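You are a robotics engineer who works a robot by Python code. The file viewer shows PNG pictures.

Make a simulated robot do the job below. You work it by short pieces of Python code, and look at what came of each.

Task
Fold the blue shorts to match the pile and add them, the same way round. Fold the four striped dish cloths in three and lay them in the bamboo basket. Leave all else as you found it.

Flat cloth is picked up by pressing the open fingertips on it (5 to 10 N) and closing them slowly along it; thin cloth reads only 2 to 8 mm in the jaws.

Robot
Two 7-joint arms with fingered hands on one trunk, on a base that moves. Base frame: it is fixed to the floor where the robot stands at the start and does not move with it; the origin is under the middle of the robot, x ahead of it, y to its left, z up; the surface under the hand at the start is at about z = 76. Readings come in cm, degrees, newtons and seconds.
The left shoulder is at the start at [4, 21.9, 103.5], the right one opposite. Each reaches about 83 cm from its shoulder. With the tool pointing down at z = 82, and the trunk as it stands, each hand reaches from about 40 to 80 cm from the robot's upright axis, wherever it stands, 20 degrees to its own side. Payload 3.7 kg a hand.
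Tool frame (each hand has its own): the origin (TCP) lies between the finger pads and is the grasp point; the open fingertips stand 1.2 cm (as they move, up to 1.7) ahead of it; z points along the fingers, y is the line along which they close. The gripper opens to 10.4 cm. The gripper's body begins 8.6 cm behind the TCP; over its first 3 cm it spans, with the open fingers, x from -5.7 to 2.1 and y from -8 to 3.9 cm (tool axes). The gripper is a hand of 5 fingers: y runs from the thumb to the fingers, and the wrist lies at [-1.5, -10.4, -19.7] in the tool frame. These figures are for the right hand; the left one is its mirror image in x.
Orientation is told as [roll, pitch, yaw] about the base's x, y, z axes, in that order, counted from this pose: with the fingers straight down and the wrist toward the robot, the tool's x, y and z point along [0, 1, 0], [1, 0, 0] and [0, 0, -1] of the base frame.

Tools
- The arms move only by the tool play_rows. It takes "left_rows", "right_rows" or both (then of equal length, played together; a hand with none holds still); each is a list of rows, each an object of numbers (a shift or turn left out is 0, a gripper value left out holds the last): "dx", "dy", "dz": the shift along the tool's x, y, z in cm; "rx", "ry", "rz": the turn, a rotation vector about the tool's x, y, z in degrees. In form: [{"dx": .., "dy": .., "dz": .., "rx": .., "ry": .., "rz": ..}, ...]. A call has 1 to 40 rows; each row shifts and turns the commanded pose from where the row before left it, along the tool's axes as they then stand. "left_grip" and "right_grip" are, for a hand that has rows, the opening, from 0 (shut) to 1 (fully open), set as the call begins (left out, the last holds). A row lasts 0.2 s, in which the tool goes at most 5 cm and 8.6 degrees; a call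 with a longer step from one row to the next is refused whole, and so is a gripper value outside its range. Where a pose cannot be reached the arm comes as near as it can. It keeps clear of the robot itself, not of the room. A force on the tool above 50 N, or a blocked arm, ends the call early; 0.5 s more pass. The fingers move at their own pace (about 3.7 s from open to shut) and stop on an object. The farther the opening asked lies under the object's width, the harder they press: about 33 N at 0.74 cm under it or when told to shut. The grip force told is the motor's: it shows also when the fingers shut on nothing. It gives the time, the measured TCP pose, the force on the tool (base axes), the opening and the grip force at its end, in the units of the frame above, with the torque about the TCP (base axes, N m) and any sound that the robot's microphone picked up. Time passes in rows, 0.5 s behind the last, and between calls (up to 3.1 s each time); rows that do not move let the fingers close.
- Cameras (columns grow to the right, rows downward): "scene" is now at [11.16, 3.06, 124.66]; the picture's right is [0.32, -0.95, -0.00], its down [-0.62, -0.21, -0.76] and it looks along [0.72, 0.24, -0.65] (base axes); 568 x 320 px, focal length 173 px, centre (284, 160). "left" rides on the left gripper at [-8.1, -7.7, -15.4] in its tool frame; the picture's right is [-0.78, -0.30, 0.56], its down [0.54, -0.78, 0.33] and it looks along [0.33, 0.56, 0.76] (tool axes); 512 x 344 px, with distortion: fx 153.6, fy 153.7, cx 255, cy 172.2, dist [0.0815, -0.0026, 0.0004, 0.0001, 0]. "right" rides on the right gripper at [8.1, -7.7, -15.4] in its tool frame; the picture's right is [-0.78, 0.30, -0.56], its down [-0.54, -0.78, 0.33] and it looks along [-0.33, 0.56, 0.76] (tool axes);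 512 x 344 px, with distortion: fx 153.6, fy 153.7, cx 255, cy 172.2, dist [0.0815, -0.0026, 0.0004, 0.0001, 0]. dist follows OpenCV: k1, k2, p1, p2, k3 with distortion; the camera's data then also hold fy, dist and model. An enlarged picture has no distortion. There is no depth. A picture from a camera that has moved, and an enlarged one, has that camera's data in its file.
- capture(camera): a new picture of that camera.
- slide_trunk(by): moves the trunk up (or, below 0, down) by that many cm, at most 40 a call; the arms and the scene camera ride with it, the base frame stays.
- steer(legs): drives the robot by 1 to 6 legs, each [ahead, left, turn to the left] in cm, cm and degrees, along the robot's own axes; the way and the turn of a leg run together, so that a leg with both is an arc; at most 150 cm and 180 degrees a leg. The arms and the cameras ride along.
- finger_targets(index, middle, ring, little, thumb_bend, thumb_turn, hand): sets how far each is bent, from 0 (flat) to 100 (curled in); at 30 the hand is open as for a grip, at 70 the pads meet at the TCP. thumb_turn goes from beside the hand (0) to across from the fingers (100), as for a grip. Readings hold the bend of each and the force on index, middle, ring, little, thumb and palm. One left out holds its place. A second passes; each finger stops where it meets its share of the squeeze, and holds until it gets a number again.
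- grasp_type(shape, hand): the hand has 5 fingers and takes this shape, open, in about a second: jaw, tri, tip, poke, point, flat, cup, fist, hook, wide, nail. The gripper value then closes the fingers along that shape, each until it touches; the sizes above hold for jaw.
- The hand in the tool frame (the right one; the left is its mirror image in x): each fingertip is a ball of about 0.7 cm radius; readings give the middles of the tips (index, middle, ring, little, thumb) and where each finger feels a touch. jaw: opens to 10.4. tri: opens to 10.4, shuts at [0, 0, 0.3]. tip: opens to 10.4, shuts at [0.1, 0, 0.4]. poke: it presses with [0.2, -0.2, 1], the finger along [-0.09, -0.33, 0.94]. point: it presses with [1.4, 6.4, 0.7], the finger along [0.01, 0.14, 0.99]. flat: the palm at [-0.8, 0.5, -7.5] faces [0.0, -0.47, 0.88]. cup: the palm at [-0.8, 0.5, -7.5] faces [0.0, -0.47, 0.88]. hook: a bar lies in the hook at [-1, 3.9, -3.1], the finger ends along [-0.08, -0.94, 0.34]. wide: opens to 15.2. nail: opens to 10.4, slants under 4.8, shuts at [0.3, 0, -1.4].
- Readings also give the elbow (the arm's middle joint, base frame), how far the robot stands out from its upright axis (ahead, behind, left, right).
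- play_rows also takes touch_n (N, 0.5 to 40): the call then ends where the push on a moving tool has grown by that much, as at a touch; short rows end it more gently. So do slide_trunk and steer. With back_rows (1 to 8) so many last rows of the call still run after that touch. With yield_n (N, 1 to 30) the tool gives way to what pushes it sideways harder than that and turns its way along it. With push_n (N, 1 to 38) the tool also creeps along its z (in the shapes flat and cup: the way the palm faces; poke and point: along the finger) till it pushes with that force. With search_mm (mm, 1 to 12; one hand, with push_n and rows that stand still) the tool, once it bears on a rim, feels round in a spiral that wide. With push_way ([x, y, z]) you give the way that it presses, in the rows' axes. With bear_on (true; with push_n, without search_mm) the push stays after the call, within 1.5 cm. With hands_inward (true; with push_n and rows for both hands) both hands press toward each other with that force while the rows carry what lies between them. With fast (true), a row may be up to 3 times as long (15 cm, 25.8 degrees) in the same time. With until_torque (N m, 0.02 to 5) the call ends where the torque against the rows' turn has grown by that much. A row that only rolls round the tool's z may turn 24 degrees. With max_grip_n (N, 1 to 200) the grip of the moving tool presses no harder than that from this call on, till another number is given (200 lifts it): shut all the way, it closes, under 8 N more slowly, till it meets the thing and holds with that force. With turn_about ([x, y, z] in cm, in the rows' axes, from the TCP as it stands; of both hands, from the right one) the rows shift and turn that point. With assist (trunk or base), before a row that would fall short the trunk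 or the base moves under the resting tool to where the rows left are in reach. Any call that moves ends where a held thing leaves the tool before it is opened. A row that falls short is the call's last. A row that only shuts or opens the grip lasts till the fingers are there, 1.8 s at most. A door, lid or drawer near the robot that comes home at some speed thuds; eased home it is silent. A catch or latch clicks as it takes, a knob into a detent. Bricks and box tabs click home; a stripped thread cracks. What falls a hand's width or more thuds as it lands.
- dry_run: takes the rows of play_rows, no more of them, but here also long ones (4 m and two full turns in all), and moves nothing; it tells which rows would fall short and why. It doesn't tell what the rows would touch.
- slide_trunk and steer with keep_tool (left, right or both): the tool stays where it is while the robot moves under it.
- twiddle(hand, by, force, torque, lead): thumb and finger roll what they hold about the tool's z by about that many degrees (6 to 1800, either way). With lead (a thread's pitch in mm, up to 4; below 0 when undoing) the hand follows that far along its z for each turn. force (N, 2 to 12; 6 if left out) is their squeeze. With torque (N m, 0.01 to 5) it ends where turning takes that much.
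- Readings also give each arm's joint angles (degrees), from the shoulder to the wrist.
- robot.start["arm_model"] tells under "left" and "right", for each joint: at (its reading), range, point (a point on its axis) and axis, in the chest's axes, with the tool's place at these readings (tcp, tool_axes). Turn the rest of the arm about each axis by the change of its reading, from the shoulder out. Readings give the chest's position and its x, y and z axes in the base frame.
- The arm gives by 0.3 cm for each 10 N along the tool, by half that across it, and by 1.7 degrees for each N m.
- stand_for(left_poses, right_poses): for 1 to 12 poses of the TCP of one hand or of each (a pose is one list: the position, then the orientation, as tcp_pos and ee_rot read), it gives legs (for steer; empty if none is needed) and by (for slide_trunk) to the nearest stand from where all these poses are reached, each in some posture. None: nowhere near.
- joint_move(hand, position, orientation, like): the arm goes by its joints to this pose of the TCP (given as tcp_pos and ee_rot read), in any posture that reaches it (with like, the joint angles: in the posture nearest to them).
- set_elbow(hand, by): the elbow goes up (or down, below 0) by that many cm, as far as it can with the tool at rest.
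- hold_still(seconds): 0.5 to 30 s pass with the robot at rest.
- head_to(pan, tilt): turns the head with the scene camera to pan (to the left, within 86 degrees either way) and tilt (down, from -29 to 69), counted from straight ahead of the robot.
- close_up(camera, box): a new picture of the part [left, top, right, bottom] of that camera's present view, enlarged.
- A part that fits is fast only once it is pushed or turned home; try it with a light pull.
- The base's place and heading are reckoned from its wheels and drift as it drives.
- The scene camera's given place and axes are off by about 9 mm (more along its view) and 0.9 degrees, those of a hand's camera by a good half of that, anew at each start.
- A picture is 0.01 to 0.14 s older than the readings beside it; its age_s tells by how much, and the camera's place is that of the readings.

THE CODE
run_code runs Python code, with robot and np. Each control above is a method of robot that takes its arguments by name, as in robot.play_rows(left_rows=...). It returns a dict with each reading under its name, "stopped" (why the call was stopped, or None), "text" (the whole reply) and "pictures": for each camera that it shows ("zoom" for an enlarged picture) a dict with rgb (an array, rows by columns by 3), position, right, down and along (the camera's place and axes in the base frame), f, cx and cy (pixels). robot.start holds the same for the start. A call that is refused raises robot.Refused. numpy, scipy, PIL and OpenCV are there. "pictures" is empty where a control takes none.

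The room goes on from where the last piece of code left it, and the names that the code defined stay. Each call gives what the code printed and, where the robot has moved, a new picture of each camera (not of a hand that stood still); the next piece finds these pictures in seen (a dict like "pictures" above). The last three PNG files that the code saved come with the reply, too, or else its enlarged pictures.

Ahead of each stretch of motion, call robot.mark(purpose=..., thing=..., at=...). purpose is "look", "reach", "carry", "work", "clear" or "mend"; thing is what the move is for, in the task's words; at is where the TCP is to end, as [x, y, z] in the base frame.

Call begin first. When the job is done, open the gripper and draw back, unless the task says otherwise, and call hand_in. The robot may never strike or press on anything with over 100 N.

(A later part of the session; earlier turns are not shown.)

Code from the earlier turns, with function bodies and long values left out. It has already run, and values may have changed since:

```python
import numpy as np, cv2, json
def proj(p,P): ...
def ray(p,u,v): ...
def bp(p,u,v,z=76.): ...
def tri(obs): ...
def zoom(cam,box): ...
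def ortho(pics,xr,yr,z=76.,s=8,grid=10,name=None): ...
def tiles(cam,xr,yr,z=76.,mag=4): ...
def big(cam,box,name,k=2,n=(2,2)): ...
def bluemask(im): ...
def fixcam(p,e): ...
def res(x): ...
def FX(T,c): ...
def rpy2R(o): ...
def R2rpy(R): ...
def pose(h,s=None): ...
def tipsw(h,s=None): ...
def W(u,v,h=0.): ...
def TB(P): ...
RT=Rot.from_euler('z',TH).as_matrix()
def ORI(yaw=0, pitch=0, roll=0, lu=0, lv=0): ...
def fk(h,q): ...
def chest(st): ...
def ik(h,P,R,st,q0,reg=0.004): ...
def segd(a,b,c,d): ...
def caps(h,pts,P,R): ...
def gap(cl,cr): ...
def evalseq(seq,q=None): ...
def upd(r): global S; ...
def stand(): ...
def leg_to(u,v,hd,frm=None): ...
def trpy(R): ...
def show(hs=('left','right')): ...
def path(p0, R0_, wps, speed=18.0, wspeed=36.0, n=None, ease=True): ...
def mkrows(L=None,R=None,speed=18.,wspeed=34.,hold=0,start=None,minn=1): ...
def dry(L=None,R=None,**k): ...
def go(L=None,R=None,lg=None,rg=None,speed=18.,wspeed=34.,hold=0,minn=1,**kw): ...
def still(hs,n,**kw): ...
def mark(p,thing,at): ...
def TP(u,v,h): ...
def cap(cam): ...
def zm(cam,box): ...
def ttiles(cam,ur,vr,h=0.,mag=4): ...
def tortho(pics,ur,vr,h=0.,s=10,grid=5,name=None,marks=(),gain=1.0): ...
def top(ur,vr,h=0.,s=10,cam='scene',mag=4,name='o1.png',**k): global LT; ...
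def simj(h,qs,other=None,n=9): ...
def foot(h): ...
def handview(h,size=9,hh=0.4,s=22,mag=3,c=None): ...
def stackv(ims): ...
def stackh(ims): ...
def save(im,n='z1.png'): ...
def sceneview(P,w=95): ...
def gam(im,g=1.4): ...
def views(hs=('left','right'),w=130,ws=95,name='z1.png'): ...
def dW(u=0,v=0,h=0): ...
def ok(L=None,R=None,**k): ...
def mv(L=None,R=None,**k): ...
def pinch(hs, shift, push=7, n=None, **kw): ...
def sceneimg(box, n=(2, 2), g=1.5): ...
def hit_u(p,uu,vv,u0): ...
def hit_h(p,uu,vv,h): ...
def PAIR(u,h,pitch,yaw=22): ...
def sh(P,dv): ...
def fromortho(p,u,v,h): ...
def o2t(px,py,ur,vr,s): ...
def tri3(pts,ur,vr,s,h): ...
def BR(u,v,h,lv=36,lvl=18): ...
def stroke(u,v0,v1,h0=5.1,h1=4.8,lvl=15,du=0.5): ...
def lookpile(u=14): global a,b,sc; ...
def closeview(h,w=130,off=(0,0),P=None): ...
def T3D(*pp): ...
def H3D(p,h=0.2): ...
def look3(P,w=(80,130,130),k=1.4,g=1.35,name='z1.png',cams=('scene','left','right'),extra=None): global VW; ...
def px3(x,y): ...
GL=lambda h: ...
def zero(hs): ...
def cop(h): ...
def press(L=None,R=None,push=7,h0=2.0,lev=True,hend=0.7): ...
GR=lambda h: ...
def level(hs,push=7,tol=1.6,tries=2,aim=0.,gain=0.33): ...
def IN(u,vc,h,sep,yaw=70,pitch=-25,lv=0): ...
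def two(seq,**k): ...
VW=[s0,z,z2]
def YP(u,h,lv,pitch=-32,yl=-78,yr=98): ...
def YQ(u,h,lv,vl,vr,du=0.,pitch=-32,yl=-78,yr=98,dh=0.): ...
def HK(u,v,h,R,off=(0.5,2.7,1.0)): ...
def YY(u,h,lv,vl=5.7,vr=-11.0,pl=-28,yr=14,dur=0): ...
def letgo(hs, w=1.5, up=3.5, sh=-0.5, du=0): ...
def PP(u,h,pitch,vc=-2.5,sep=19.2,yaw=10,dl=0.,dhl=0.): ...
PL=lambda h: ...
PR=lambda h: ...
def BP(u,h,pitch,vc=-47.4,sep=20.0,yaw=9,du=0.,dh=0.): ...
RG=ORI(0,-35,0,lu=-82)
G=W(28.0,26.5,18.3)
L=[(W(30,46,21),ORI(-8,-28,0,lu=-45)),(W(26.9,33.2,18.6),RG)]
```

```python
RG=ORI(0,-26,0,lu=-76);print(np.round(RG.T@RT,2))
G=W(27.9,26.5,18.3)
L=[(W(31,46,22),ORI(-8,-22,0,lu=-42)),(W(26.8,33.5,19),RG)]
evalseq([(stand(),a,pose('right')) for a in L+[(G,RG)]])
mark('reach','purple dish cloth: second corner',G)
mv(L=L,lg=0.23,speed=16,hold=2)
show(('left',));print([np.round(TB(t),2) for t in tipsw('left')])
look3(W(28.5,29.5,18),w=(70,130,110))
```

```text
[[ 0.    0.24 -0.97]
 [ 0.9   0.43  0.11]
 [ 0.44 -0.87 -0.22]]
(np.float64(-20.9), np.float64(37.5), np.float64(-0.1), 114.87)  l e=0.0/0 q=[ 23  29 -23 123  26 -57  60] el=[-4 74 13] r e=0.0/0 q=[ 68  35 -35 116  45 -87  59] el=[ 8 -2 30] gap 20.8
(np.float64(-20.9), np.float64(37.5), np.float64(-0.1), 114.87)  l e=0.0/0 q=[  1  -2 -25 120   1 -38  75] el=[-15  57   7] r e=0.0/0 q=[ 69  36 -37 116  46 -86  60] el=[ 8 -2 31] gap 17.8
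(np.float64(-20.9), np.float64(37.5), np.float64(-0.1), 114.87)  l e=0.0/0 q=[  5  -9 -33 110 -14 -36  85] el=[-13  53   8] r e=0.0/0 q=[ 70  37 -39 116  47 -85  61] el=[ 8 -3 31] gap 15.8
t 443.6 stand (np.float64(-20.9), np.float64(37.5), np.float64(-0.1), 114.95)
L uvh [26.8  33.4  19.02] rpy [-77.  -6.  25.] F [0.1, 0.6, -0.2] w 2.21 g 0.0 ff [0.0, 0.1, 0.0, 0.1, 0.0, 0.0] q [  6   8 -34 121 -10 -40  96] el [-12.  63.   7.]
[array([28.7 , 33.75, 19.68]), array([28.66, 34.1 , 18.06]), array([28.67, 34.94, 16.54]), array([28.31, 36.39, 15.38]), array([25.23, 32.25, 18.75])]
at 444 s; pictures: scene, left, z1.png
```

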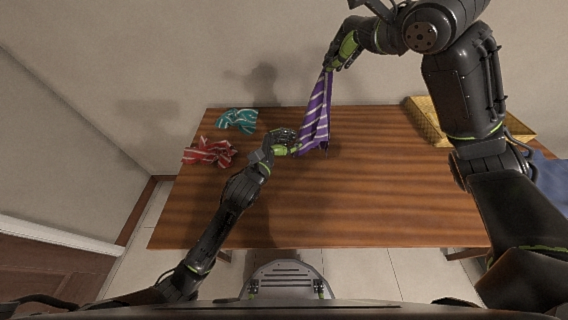

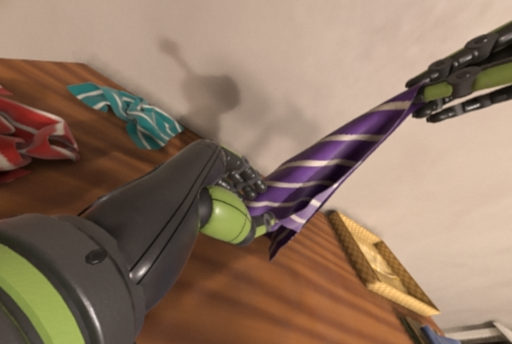

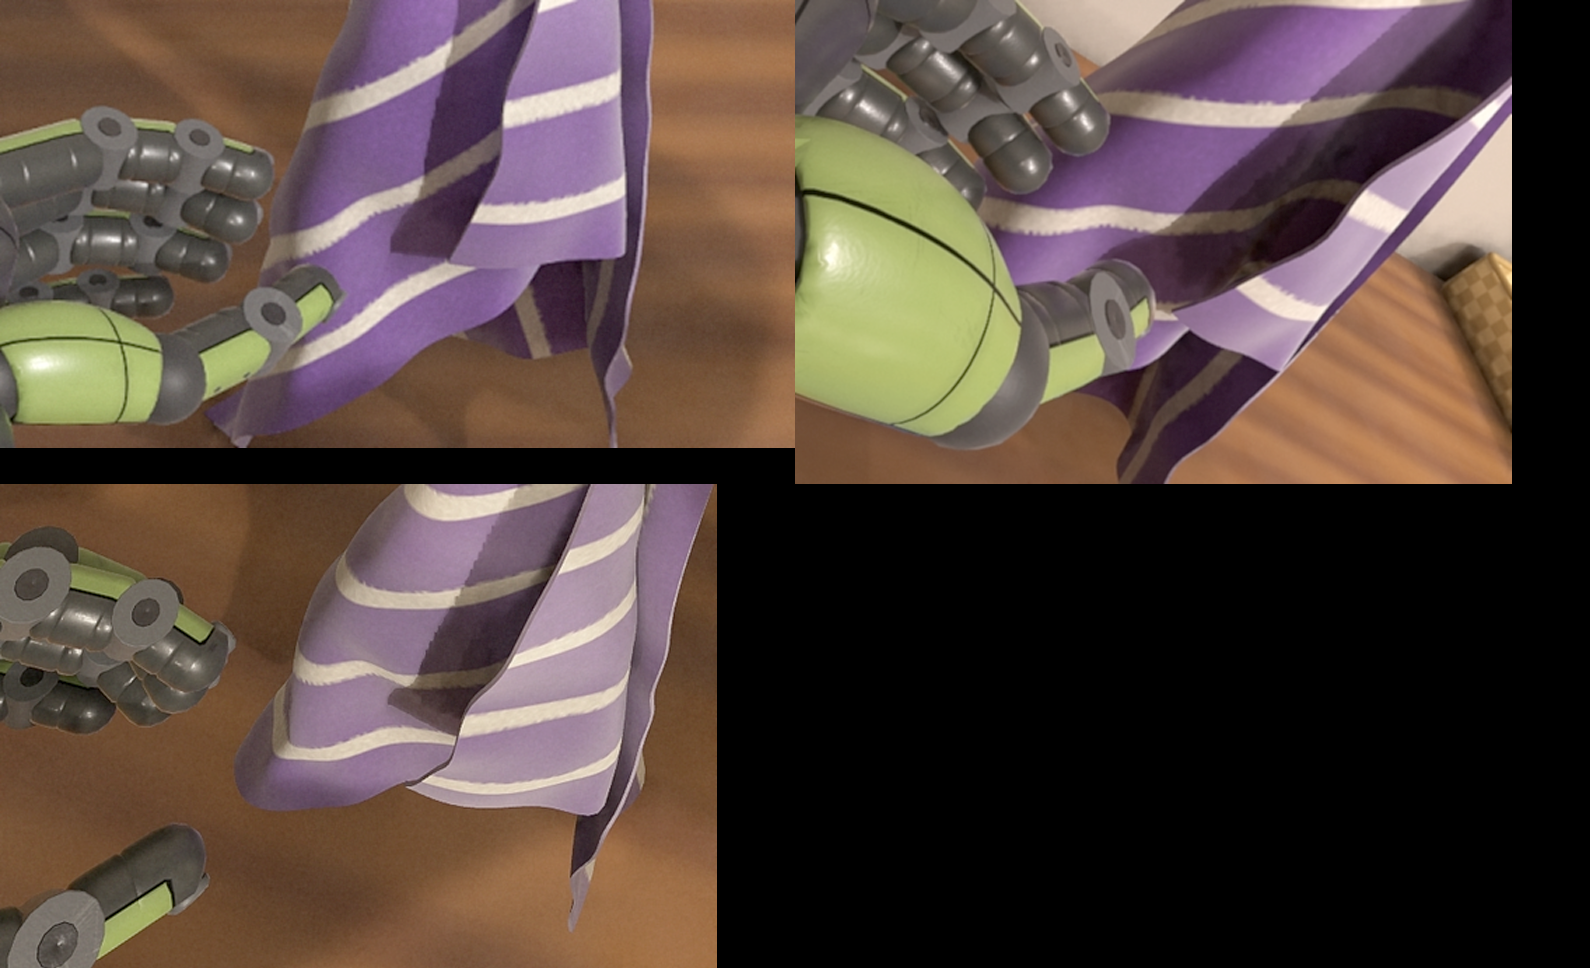

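```python
for n,pp in [('C2',[(446,257),(1174,314),(408,786)]),('st1 end',[(474,213),(1236,288),(430,778)]),('st2 end',[(504,114),(1348,204),(461,724)]),('index',[(245,172),(1078,122),(193,655)]),('thumb',[(312,292),(1122,292),(172,860)]),('shadow tip',[(391,250),(388,700)]),('foldbottom',[(623,255),(1284,371),(600,813)])]:
    print(n,end=' ');T3D(*pp)
```

```text
C2 [28.18 27.91 16.75] [0.21 0.17 0.09]
st1 end [28.02 27.43 18.57] [0.22 0.18 0.06]
st2 end [28.19 27.13 22.1 ] [0.14 0.15 0.01]
index [28.38 33.74 20.12] [0.1  0.11 0.03]
thumb [24.97 32.13 19.18] [0.09 0.08 0.06]
shadow tip [30.33 29.23 15.04] [0.02 0.02]
foldbottom [29.11 22.67 15.86] [0.1  0.13 0.05]
at 444 s; pictures: none, as the robot has not moved
```

```python
G=W(27.9,25.9,17.95)
mv(L=[(W(27.75,30.3,18.3),RG),(G,RG)],speed=6)
look3(W(28.5,27.5,18),w=(70,130,110),name='o1.png')
still(('left',),5,left_grip=0,max_grip_n=12)
show(('left',))
look3(W(28.5,27.5,18),w=(70,130,110))
```

```text
t 448.5 stand (np.float64(-20.9), np.float64(37.5), np.float64(-0.1), 114.99)
L uvh [27.84 25.91 17.92] rpy [-77.  -6.  25.] F [0.0, 0.4, -0.3] w 0.0 g 11.7 ff [0.0, 0.0, 0.0, 0.0, 0.0, 0.0] q [ 11   0 -42 110 -23 -39 104] el [-9. 58.  8.]
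at 449 s; pictures: scene, left, o1.png, z1.png
```

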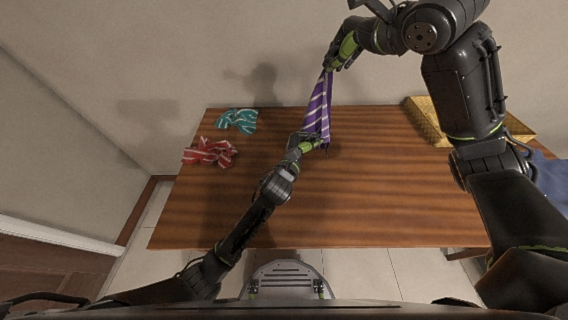

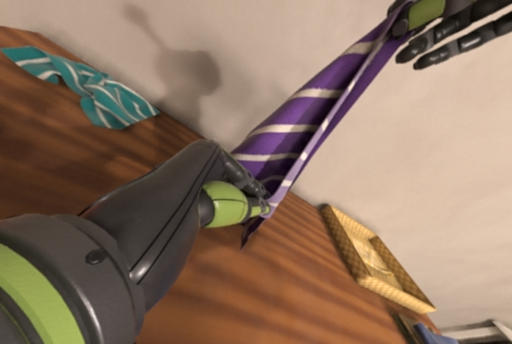

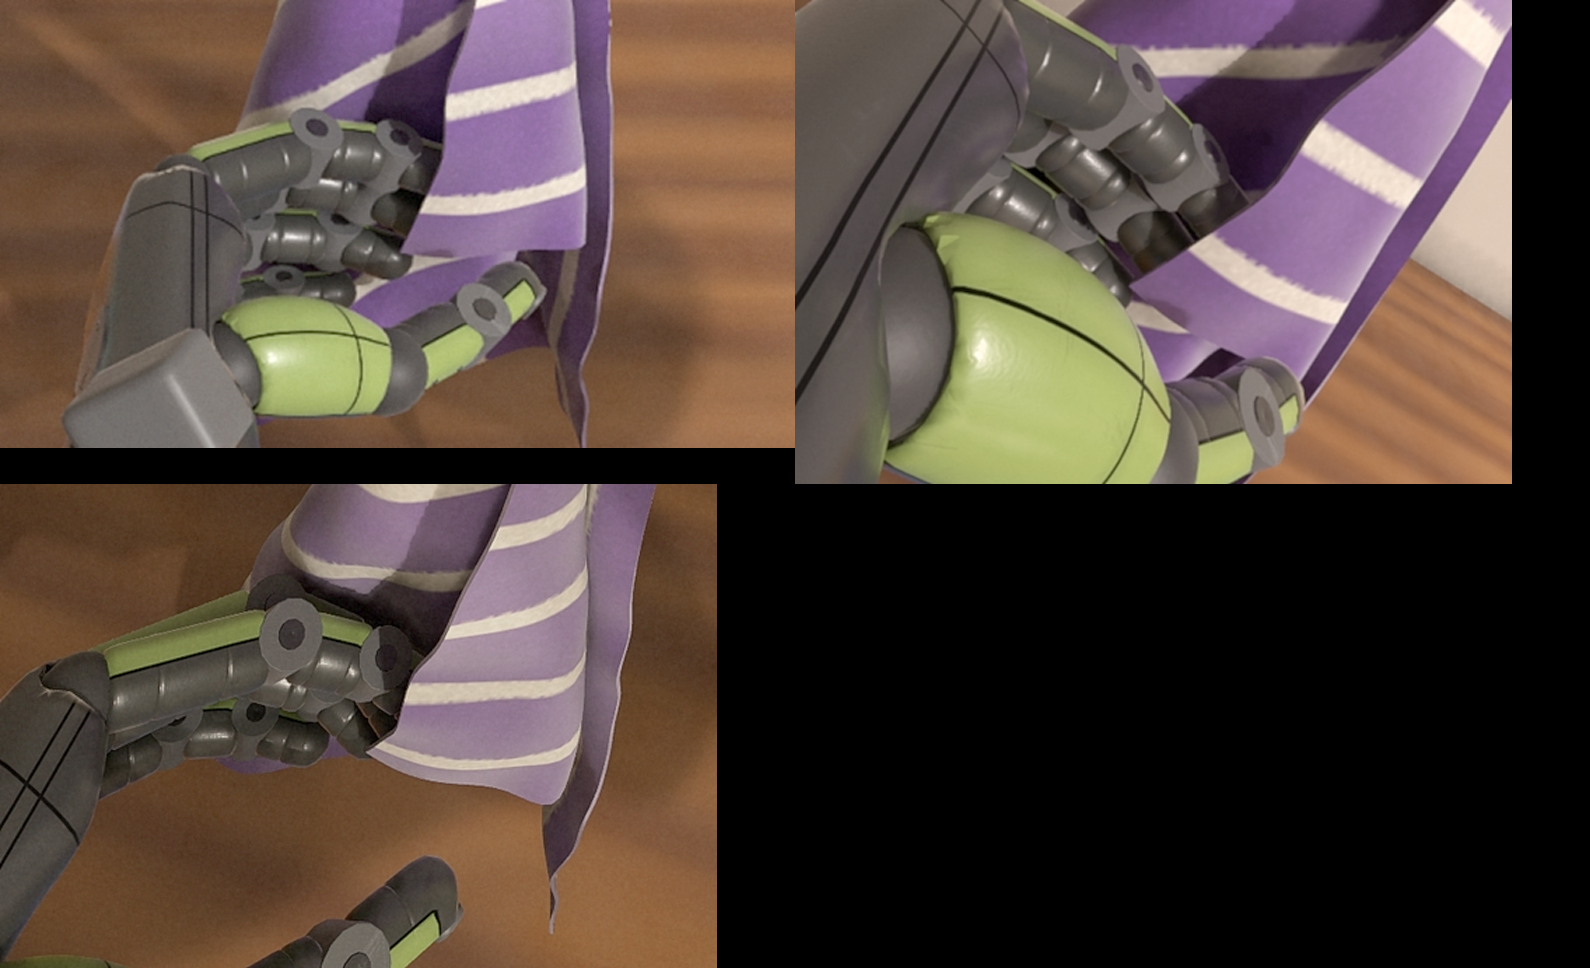

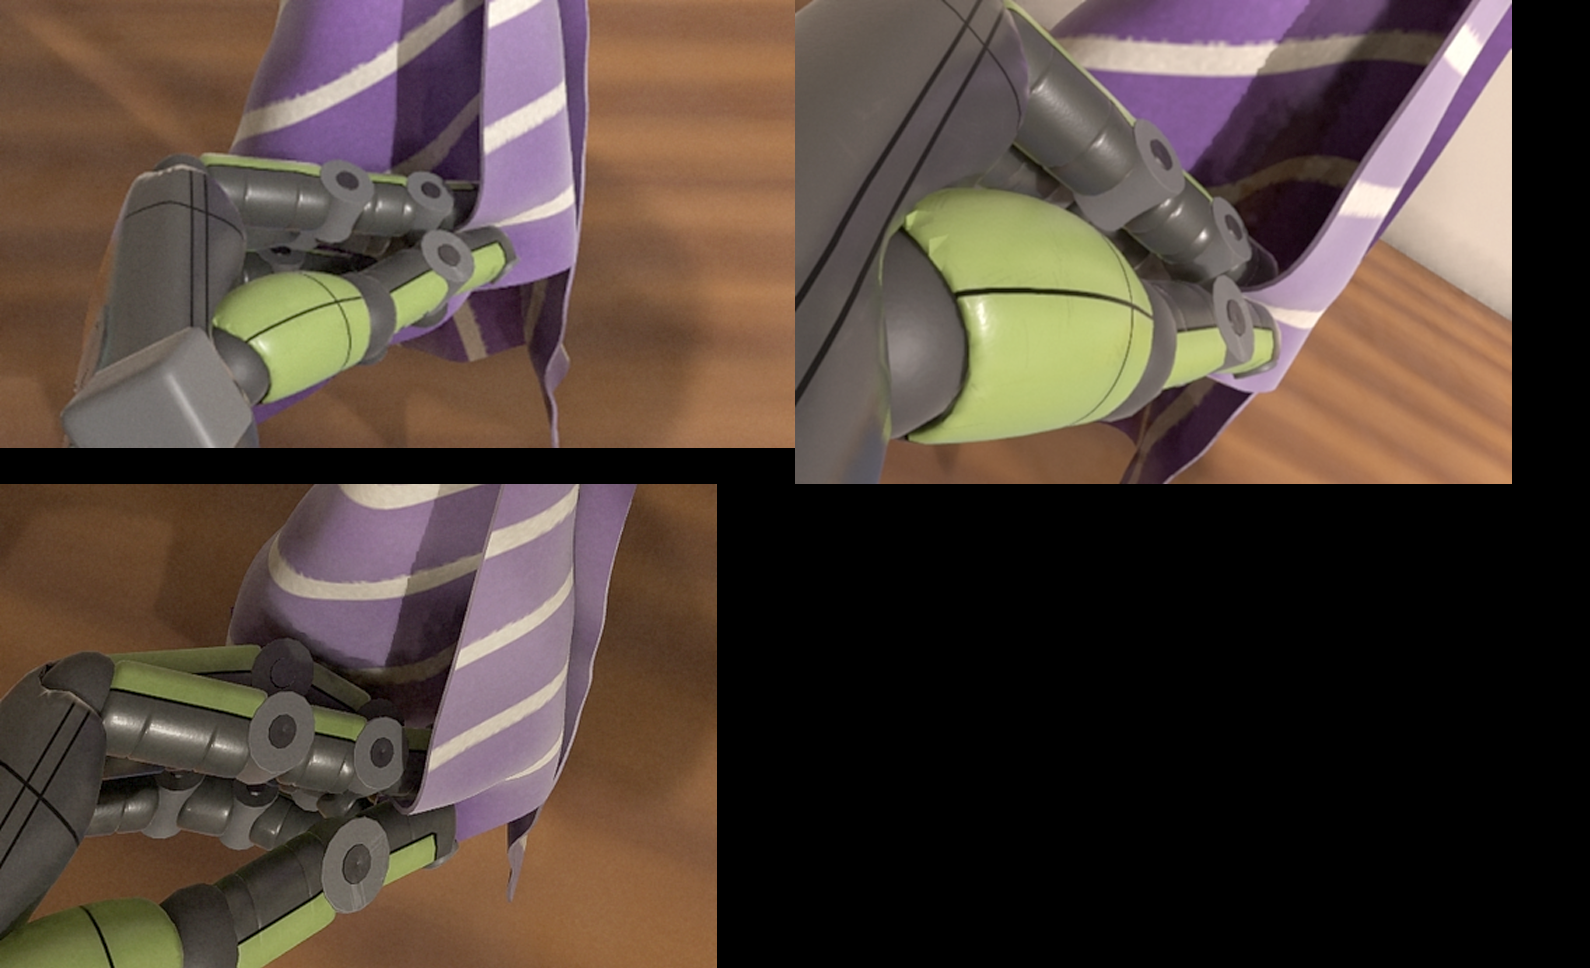

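```python
L=[(W(29.5,35.5,23),ORI(0,-26,0,lu=-56)),(W(37,42,31),ORI(-4,-27,0,lu=-30)),(W(49,43.2,34.5),ORI(-6,-32,0,lu=-10))]
R=[(W(33.5,25,39),ORI(6,-21,0,lu=20)),(W(38.5,23.3,38),ORI(6,-26,0,lu=15)),(W(49,22.8,34.5),ORI(6,-32,0,lu=10))]
evalseq([(stand(),a,b) for a,b in zip(L,R)])
mark('work','purple dish cloth: spread it out',R[-1][0])
mv(L,R,speed=15,hold=4)
show()
q=sceneimg((230,20,380,170));save(gam(q['rgb']),'o1.png')
look3(W(49,33,6),w=(100,150,150))
```

```text
(np.float64(-20.9), np.float64(37.5), np.float64(-0.1), 114.99)  l e=0.0/0 q=[ 26  15 -39 124  -1 -64  88] el=[-2 66 12] r e=0.0/0 q=[ 70  35 -35 114  45 -88  57] el=[ 8 -2 31] gap 14.7
(np.float64(-20.9), np.float64(37.5), np.float64(-0.1), 114.99)  l e=0.0/0 q=[ 52  22 -37 113  18 -76  66] el=[ 8 70 22] r e=0.0/0 q=[ 69  36 -39 107  39 -79  51] el=[ 8 -2 31] gap 9.0
(np.float64(-20.9), np.float64(37.5), np.float64(-0.1), 114.99)  l e=0.0/0 q=[ 70  15 -44  82  19 -66  46] el=[13 66 29] r e=0.0/0 q=[ 70  29 -45  86  30 -60  43] el=[10  2 30] gap 4.3
t 452.9 stand (np.float64(-20.9), np.float64(37.5), np.float64(-0.1), 115.04)
L uvh [49.1  43.23 34.47] rpy [-12. -32.   1.] F [0.0, 0.2, -0.4] w 0.0 g 11.8 ff [0.0, 0.1, 0.0, 0.0, 0.1, 0.0] q [ 71  17 -47  84  20 -66  49] el [13. 67. 30.]
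R uvh [49.   22.85 34.58] rpy [ 12. -33.  -0.] F [1.4, 0.5, -1.0] w 0.0 g 11.9 ff [0.1, 0.0, 0.0, 0.0, 0.1, 0.0] q [ 68  27 -40  87  28 -63  41] el [10.  2. 29.]
at 456 s; pictures: scene, right, left, o1.png, z1.png
```

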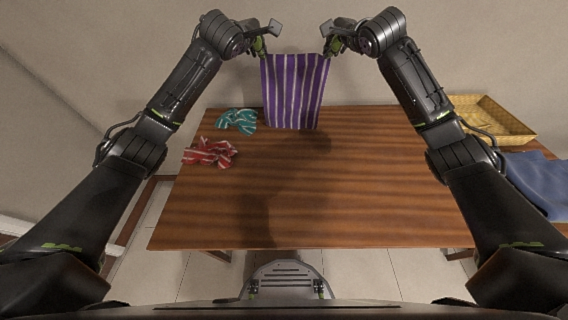

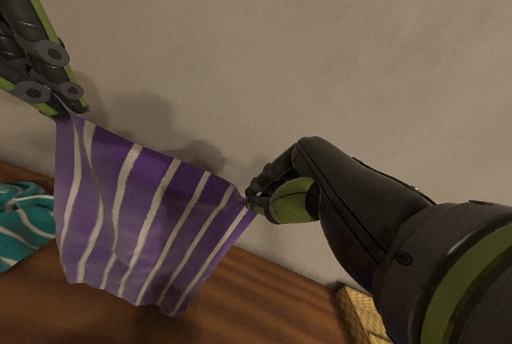

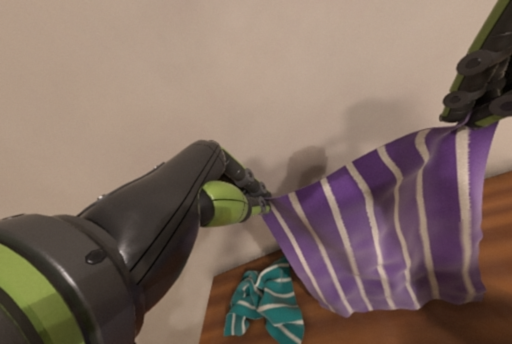

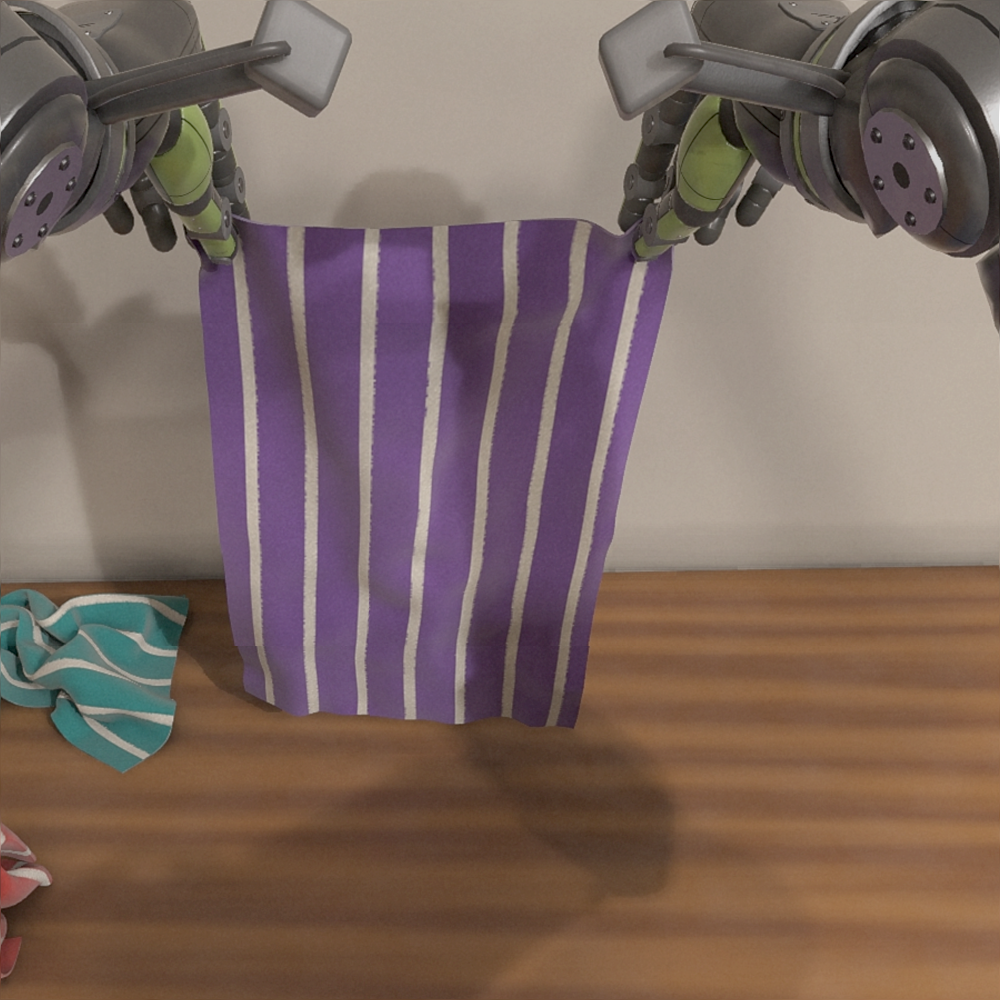

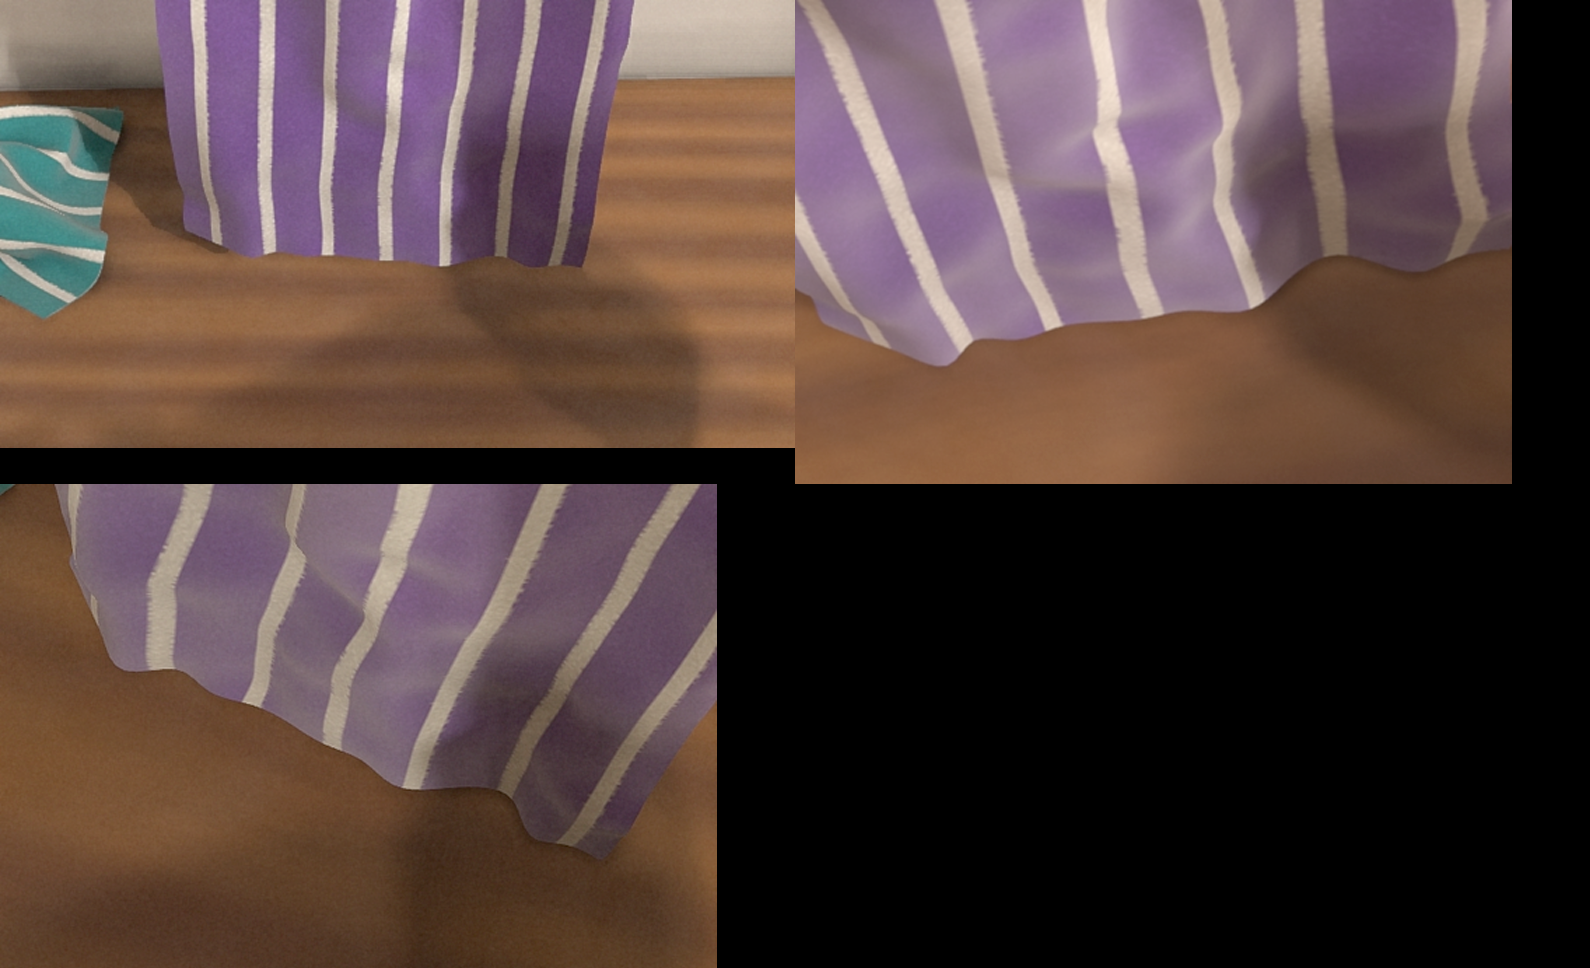

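```python
T3D((386,260),(1152,315),(333,745));T3D((558,266),(567,843));T3D((217,243),(880,345));T3D((583,267),(603,859));T3D((184,231),(822,323))
def LP(u,h,pitch,vc,sep=20.5,yaw=6,lu=8,du=0.,dh=0.): return (W(u-du/2,vc+sep/2,h-dh/2),ORI(-yaw,pitch,0,lu=-lu)),(W(u+du/2,vc-sep/2,h+dh/2),ORI(yaw,pitch,0,lu=lu))
seq=[LP(*a,vc=33) for a in [(47.5,32.5,-32),(43.5,30.3,-32),(37,25.3,-32),(28.5,17,-32),(20.5,8.5,-34),(15.5,3.0,-36)]]
evalseq([(stand(),)+s for s in seq])
```

```text
[49.84 33.53  2.59] [0.03 0.13 0.14]
[49.3  23.7   2.38] [0.07 0.07]
[51.09 43.37  2.97] [0. 0.]
[49.17 22.19  2.38] [0.01 0.01]
[52.52 45.4   2.67] [0.01 0.01]
(np.float64(-20.9), np.float64(37.5), np.float64(-0.1), 115.04)  l e=0.0/0 q=[ 69  18 -48  87  18 -67  50] el=[12 68 29] r e=0.0/0 q=[ 65  29 -42  90  26 -63  41] el=[ 9  2 28] gap 3.7
(np.float64(-20.9), np.float64(37.5), np.float64(-0.1), 115.04)  l e=0.0/0 q=[ 63  22 -49  98  15 -71  54] el=[10 70 26] r e=0.0/0 q=[ 59  33 -41 102  23 -66  46] el=[ 7  0 26] gap 3.7
(np.float64(-20.9), np.float64(37.5), np.float64(-0.1), 115.04)  l e=0.0/0 q=[ 53  26 -51 114   8 -76  60] el=[ 7 72 22] r e=0.0/0 q=[ 47  38 -40 117  17 -68  53] el=[ 3 -3 22] gap 3.7
(np.float64(-20.9), np.float64(37.5), np.float64(-0.1), 115.04)  l e=0.0/0 q=[ 38  31 -58 127  -9 -78  68] el=[ 1 74 17] r e=0.0/0 q=[ 26  45 -42 131   0 -65  63] el=[-5 -6 18] gap 3.7
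(np.float64(-20.9), np.float64(37.5), np.float64(-0.1), 115.04)  l e=0.0/0 q=[ 21  35 -68 130 -34 -74  79] el=[-7 76 14] r e=0.0/0 q=[  3  47 -45 135 -28 -56  76] el=[-15  -7  16] gap 3.6
(np.float64(-20.9), np.float64(37.5), np.float64(-0.1), 115.04)  l e=0.0/0 q=[ 11  36 -74 126 -52 -71  90] el=[-11  77  13] r e=0.0/0 q=[-11  47 -47 130 -52 -51  90] el=[-20  -7  16] gap 3.5
at 456 s; pictures: none, as the robot has not moved
```

```python
seq=[LP(*a,vc=33) for a in [(47.7,32.2,-32),(43.5,30.1,-32),(37.3,25.1,-32),(29.3,17,-32),(21.2,8.5,-33),(16.2,3.0,-34)]]
mark('work','purple dish cloth: lay it flat',seq[-1][1][0])
two(seq,speed=14,hold=1)
show()
top((8,54),(14,54),0.3,20,mag=5,name='o1.png')
mark('clear','purple dish cloth',pose('right')[0]+[0,0,4])
letgo(('left','right'),w=1.6,sh=-0.2,up=4,du=-1.5)
top((8,54),(14,54),0.3,20,mag=5,name='o2.png')
look3(W(22,33,1),w=(130,300,300))
```

```text
t 460.6 stand (np.float64(-20.9), np.float64(37.5), np.float64(-0.1), 114.93)
L uvh [16.25 43.35  2.96] rpy [ -9. -34.  -1.] F [0.0, 0.6, -0.3] w 0.0 g 12.1 ff [0.0, 0.0, 0.0, 0.0, 0.0, 0.1] q [ 13  36 -73 126 -47 -72  87] el [-10.  77.  13.]
R uvh [16.27 22.67  2.96] rpy [ 10. -34.   1.] F [1.4, 0.5, -0.8] w 0.0 g 12.0 ff [0.0, 0.0, 0.1, 0.0, 0.0, 0.0] q [ -9  48 -46 131 -46 -51  86] el [-19.  -7.  16.]
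at 464 s; pictures: scene, right, left, o1.png, o2.png, z1.png
```

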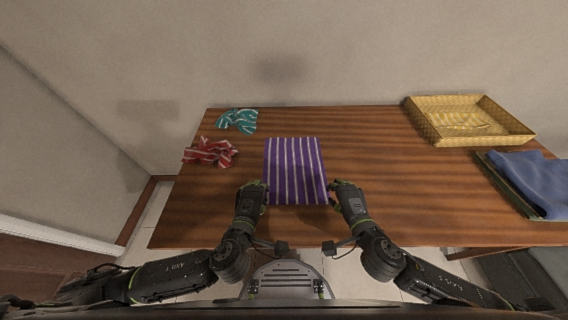

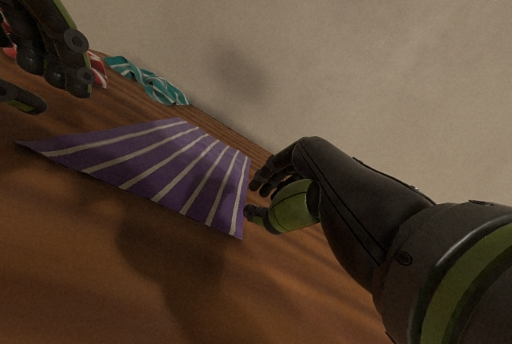

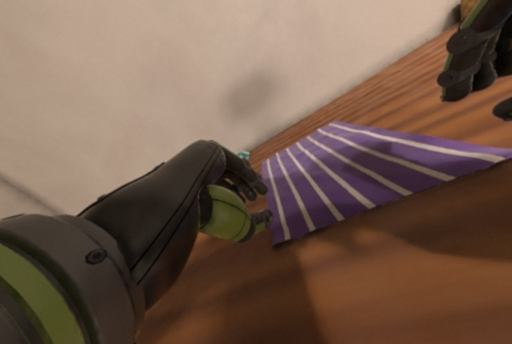

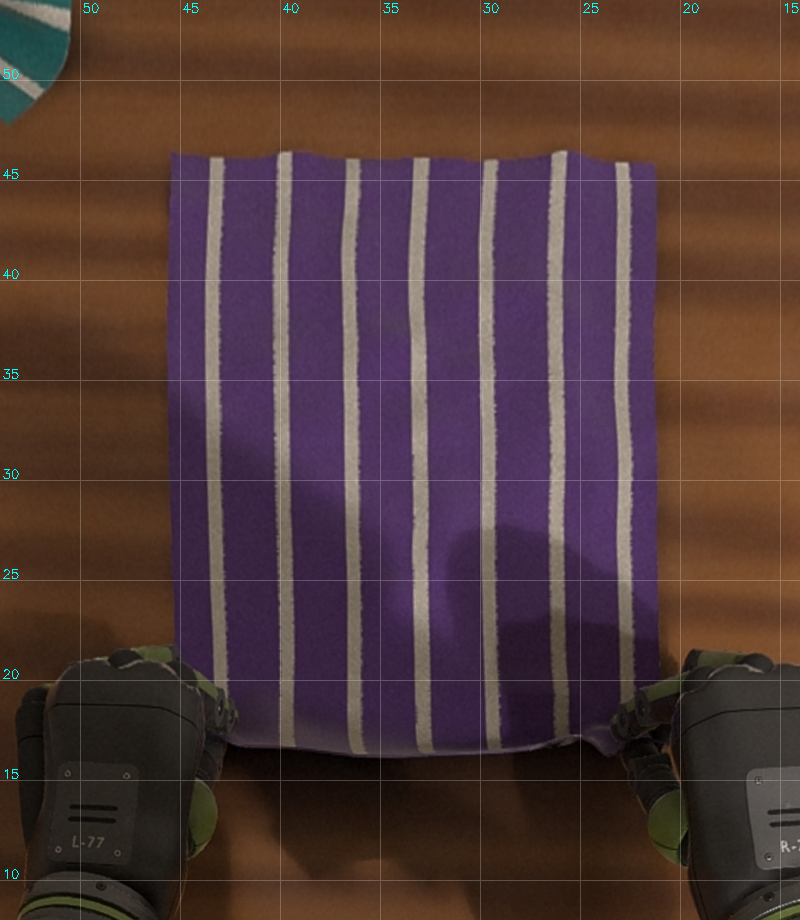

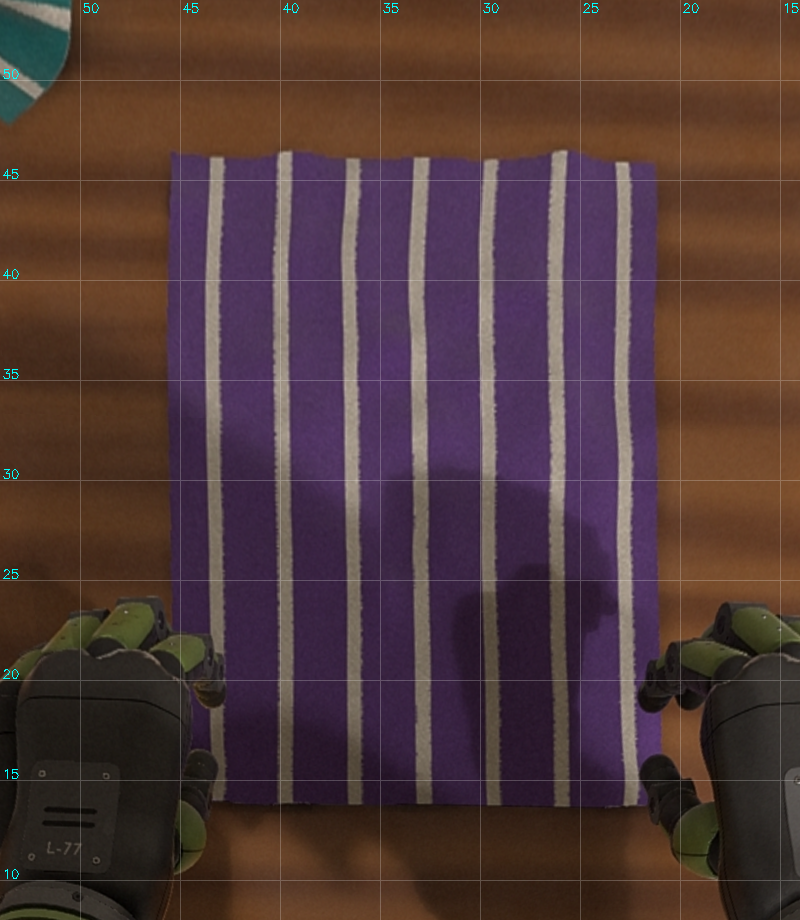

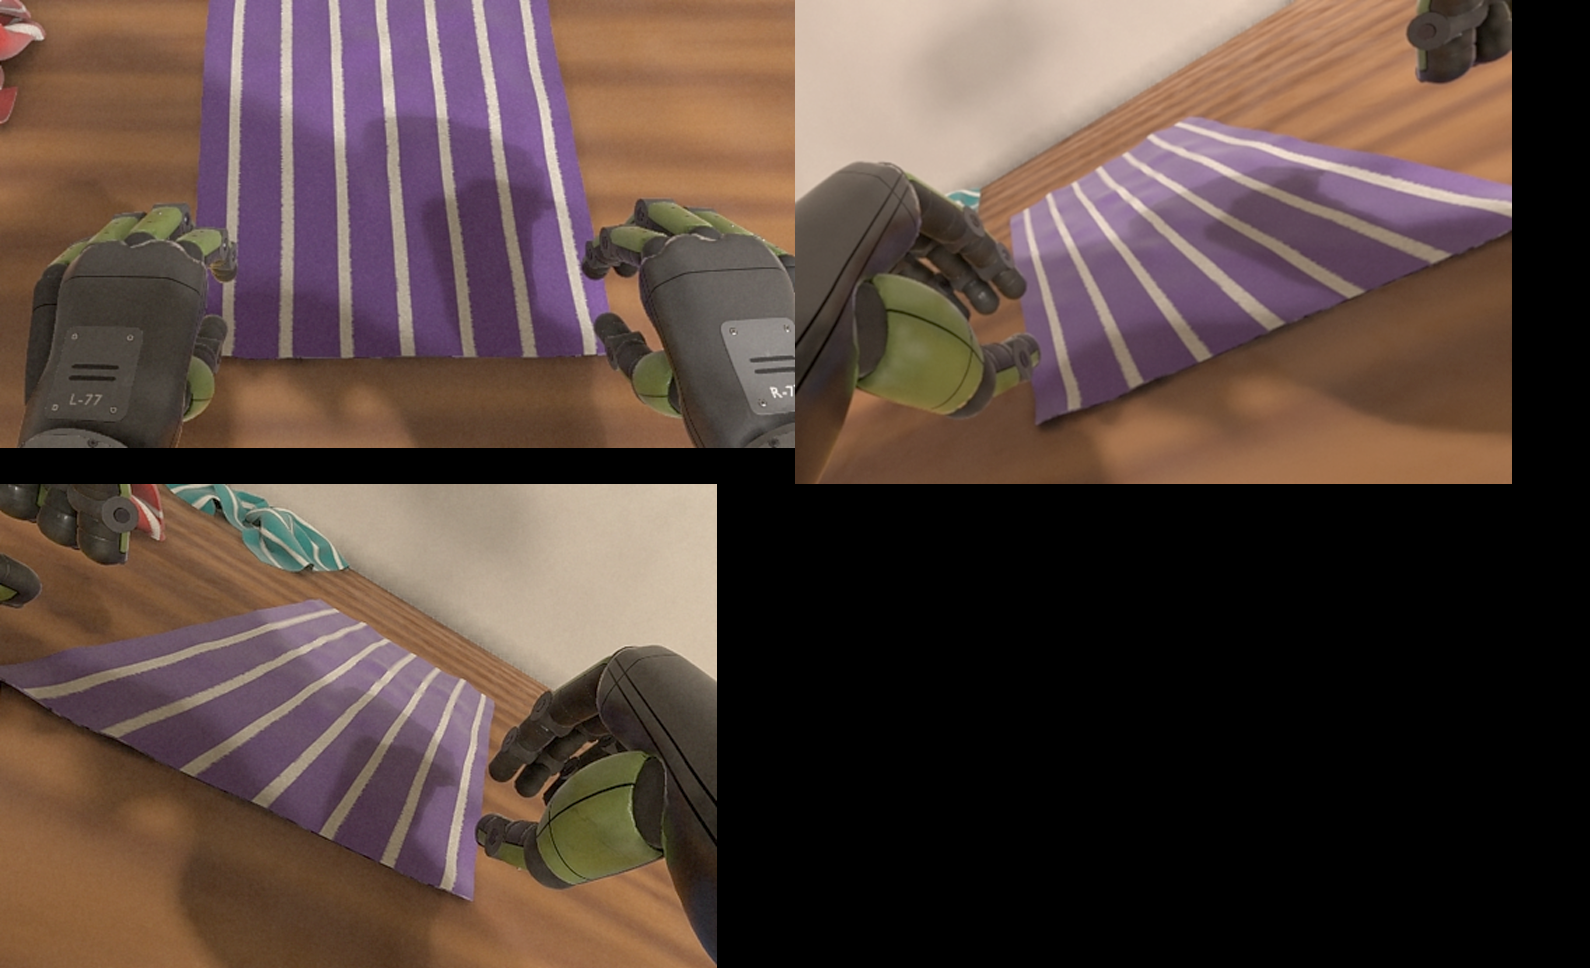

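```python
PL=lambda h:(W(24.3,43.4,h),ORI(-7,-0.4));PR=lambda h:(W(24.1,23.2,h),ORI(7,-0.5))
mark('reach','purple dish cloth: third line',PR(1.2)[0])
mv([(W(20.5,43.4,6.5),ORI(-7,-14,0,lu=-3)),PL(2.6)],[(W(20.4,23,6.5),ORI(7,-14,0,lu=3)),PR(2.6)],lg=0.36,rg=0.36,speed=14)
save(np.vstack([handview('left',7),handview('right',7)]),'o1.png')
press(PL,PR,push=7,h0=1.9,lev=False);level(('left','right'),7,tol=1.9,tries=1,gain=0.2)
pinch(('left','right'),0,push=7,max_grip_n=12)
show()
views(w=130,ws=70)
top((8,54),(14,54),0.3,20,mag=5,name='o2.png');
```

```text
cop {'left': [-0.3, -0.5], 'right': [-0.1, -1.2]} h [1.03, 1.3] F [7.2, 7.5] pitch [-0.4, -0.7]
t 473.6 stand (np.float64(-20.9), np.float64(37.5), np.float64(-0.1), 114.91)
L uvh [24.25 43.34  1.09] rpy [-0. -1. -7.] F [0.4, 0.4, 6.7] w 0.0 g 12.0 ff [0.0, 0.0, 0.0, 0.0, 0.1, 0.0] q [ 34  26 -59 111  12 -83  56] el [ 1. 72. 15.]
R uvh [24.15 23.27  1.26] rpy [ 0. -1.  7.] F [-1.9, 1.3, 8.1] w 0.0 g 11.8 ff [0.0, 0.0, 0.0, 0.0, 0.1, 0.0] q [ 28  38 -50 116  18 -76  49] el [-4. -3. 16.]
at 474 s; pictures: scene, right, left, o1.png, z1.png, o2.png
```

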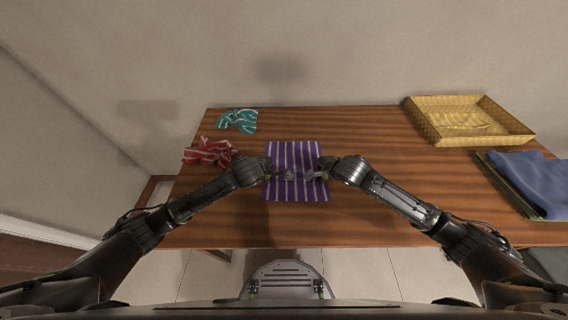

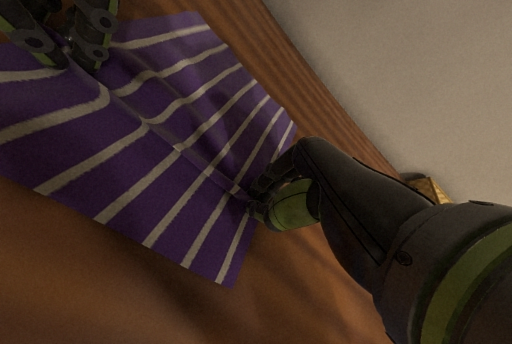

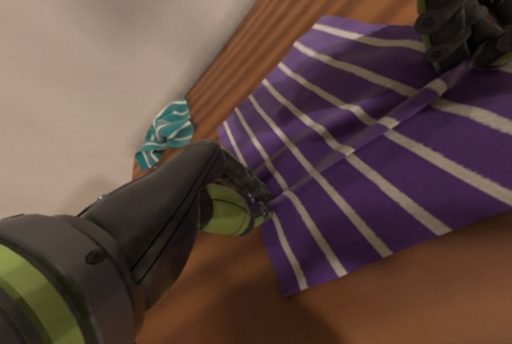

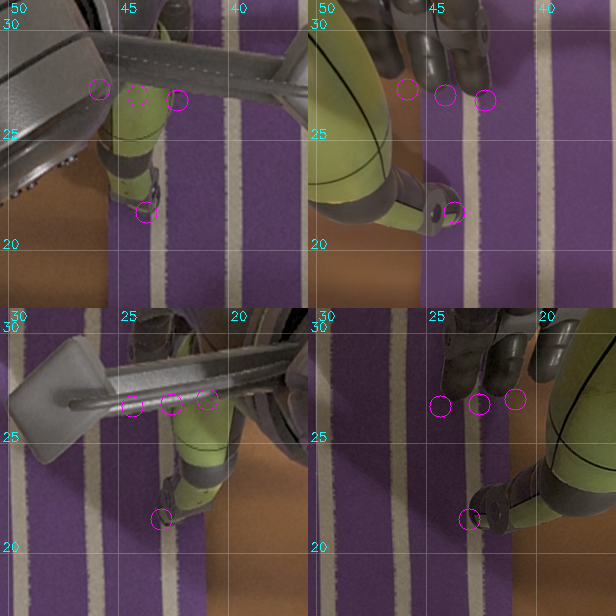

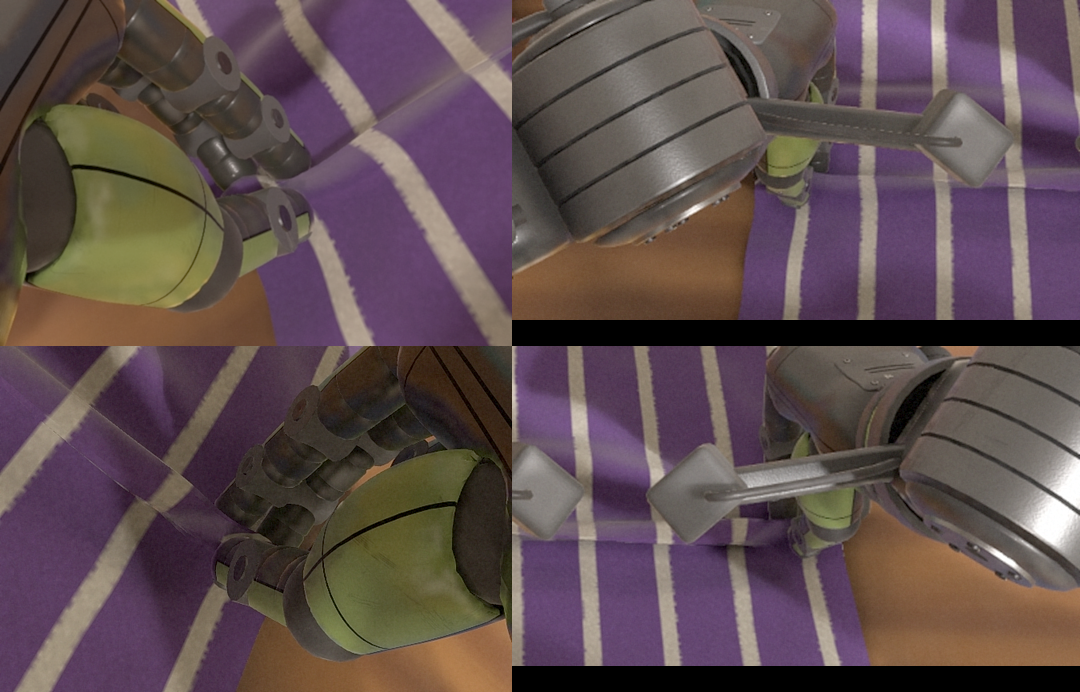

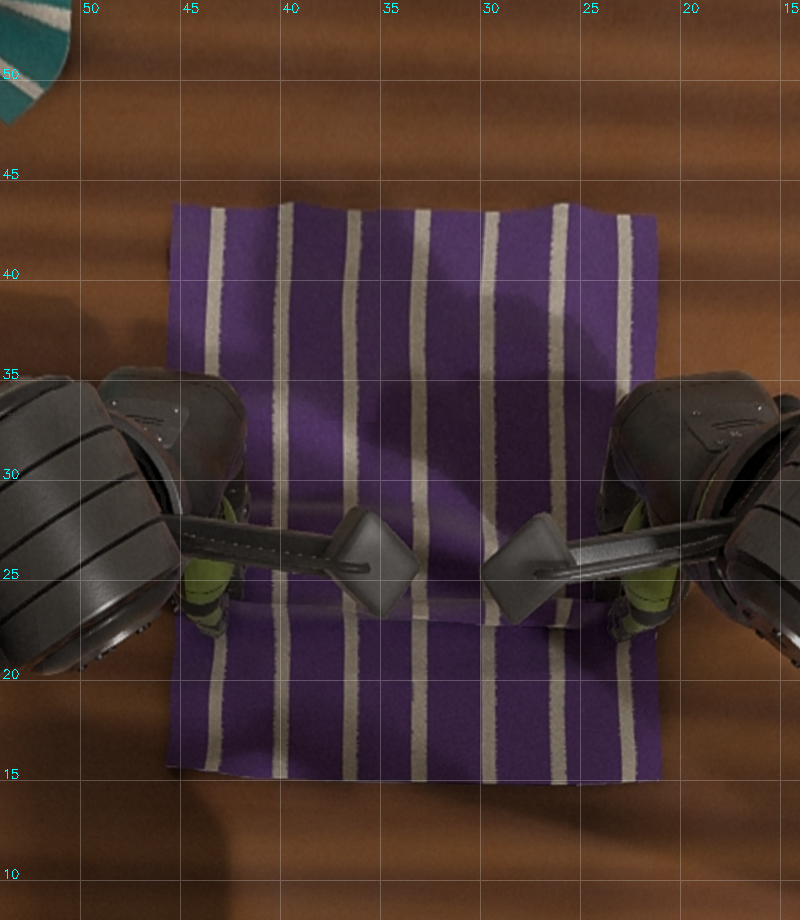

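```python
seq=[BP(25.5,9,-3,vc=33.4,sep=20.1,yaw=8),BP(32,21,-12,vc=34.1,sep=20.1),BP(42.5,31.8,-22,vc=34.8,sep=20.1)]
mark('carry','purple dish cloth',seq[-1][1][0])
two(seq,speed=16,hold=3)
show()
look3(W(42.5,35,20),w=(140,260,260))
```

```text
right off target by 0.5 cm 0 deg
t 477.5 stand (np.float64(-20.9), np.float64(37.5), np.float64(-0.1), 114.85)
L uvh [42.63 44.79 31.45] rpy [  4. -22. -10.] F [-0.1, 0.1, 0.0] w 0.0 g 12.6 ff [0.0, 0.0, 0.0, 0.1, 0.0, 0.1] q [ 70  18 -46  94  24 -85  37] el [12. 68. 29.]
R uvh [42.65 24.69 31.32] rpy [ -4. -21.  10.] F [0.7, 0.2, -0.8] w 0.0 g 12.6 ff [0.1, 0.0, 0.1, 0.0, 0.0, 0.1] q [ 67  24 -41  96  28 -83  32] el [11.  4. 28.]
at 478 s; pictures: scene, right, left, z1.png
```

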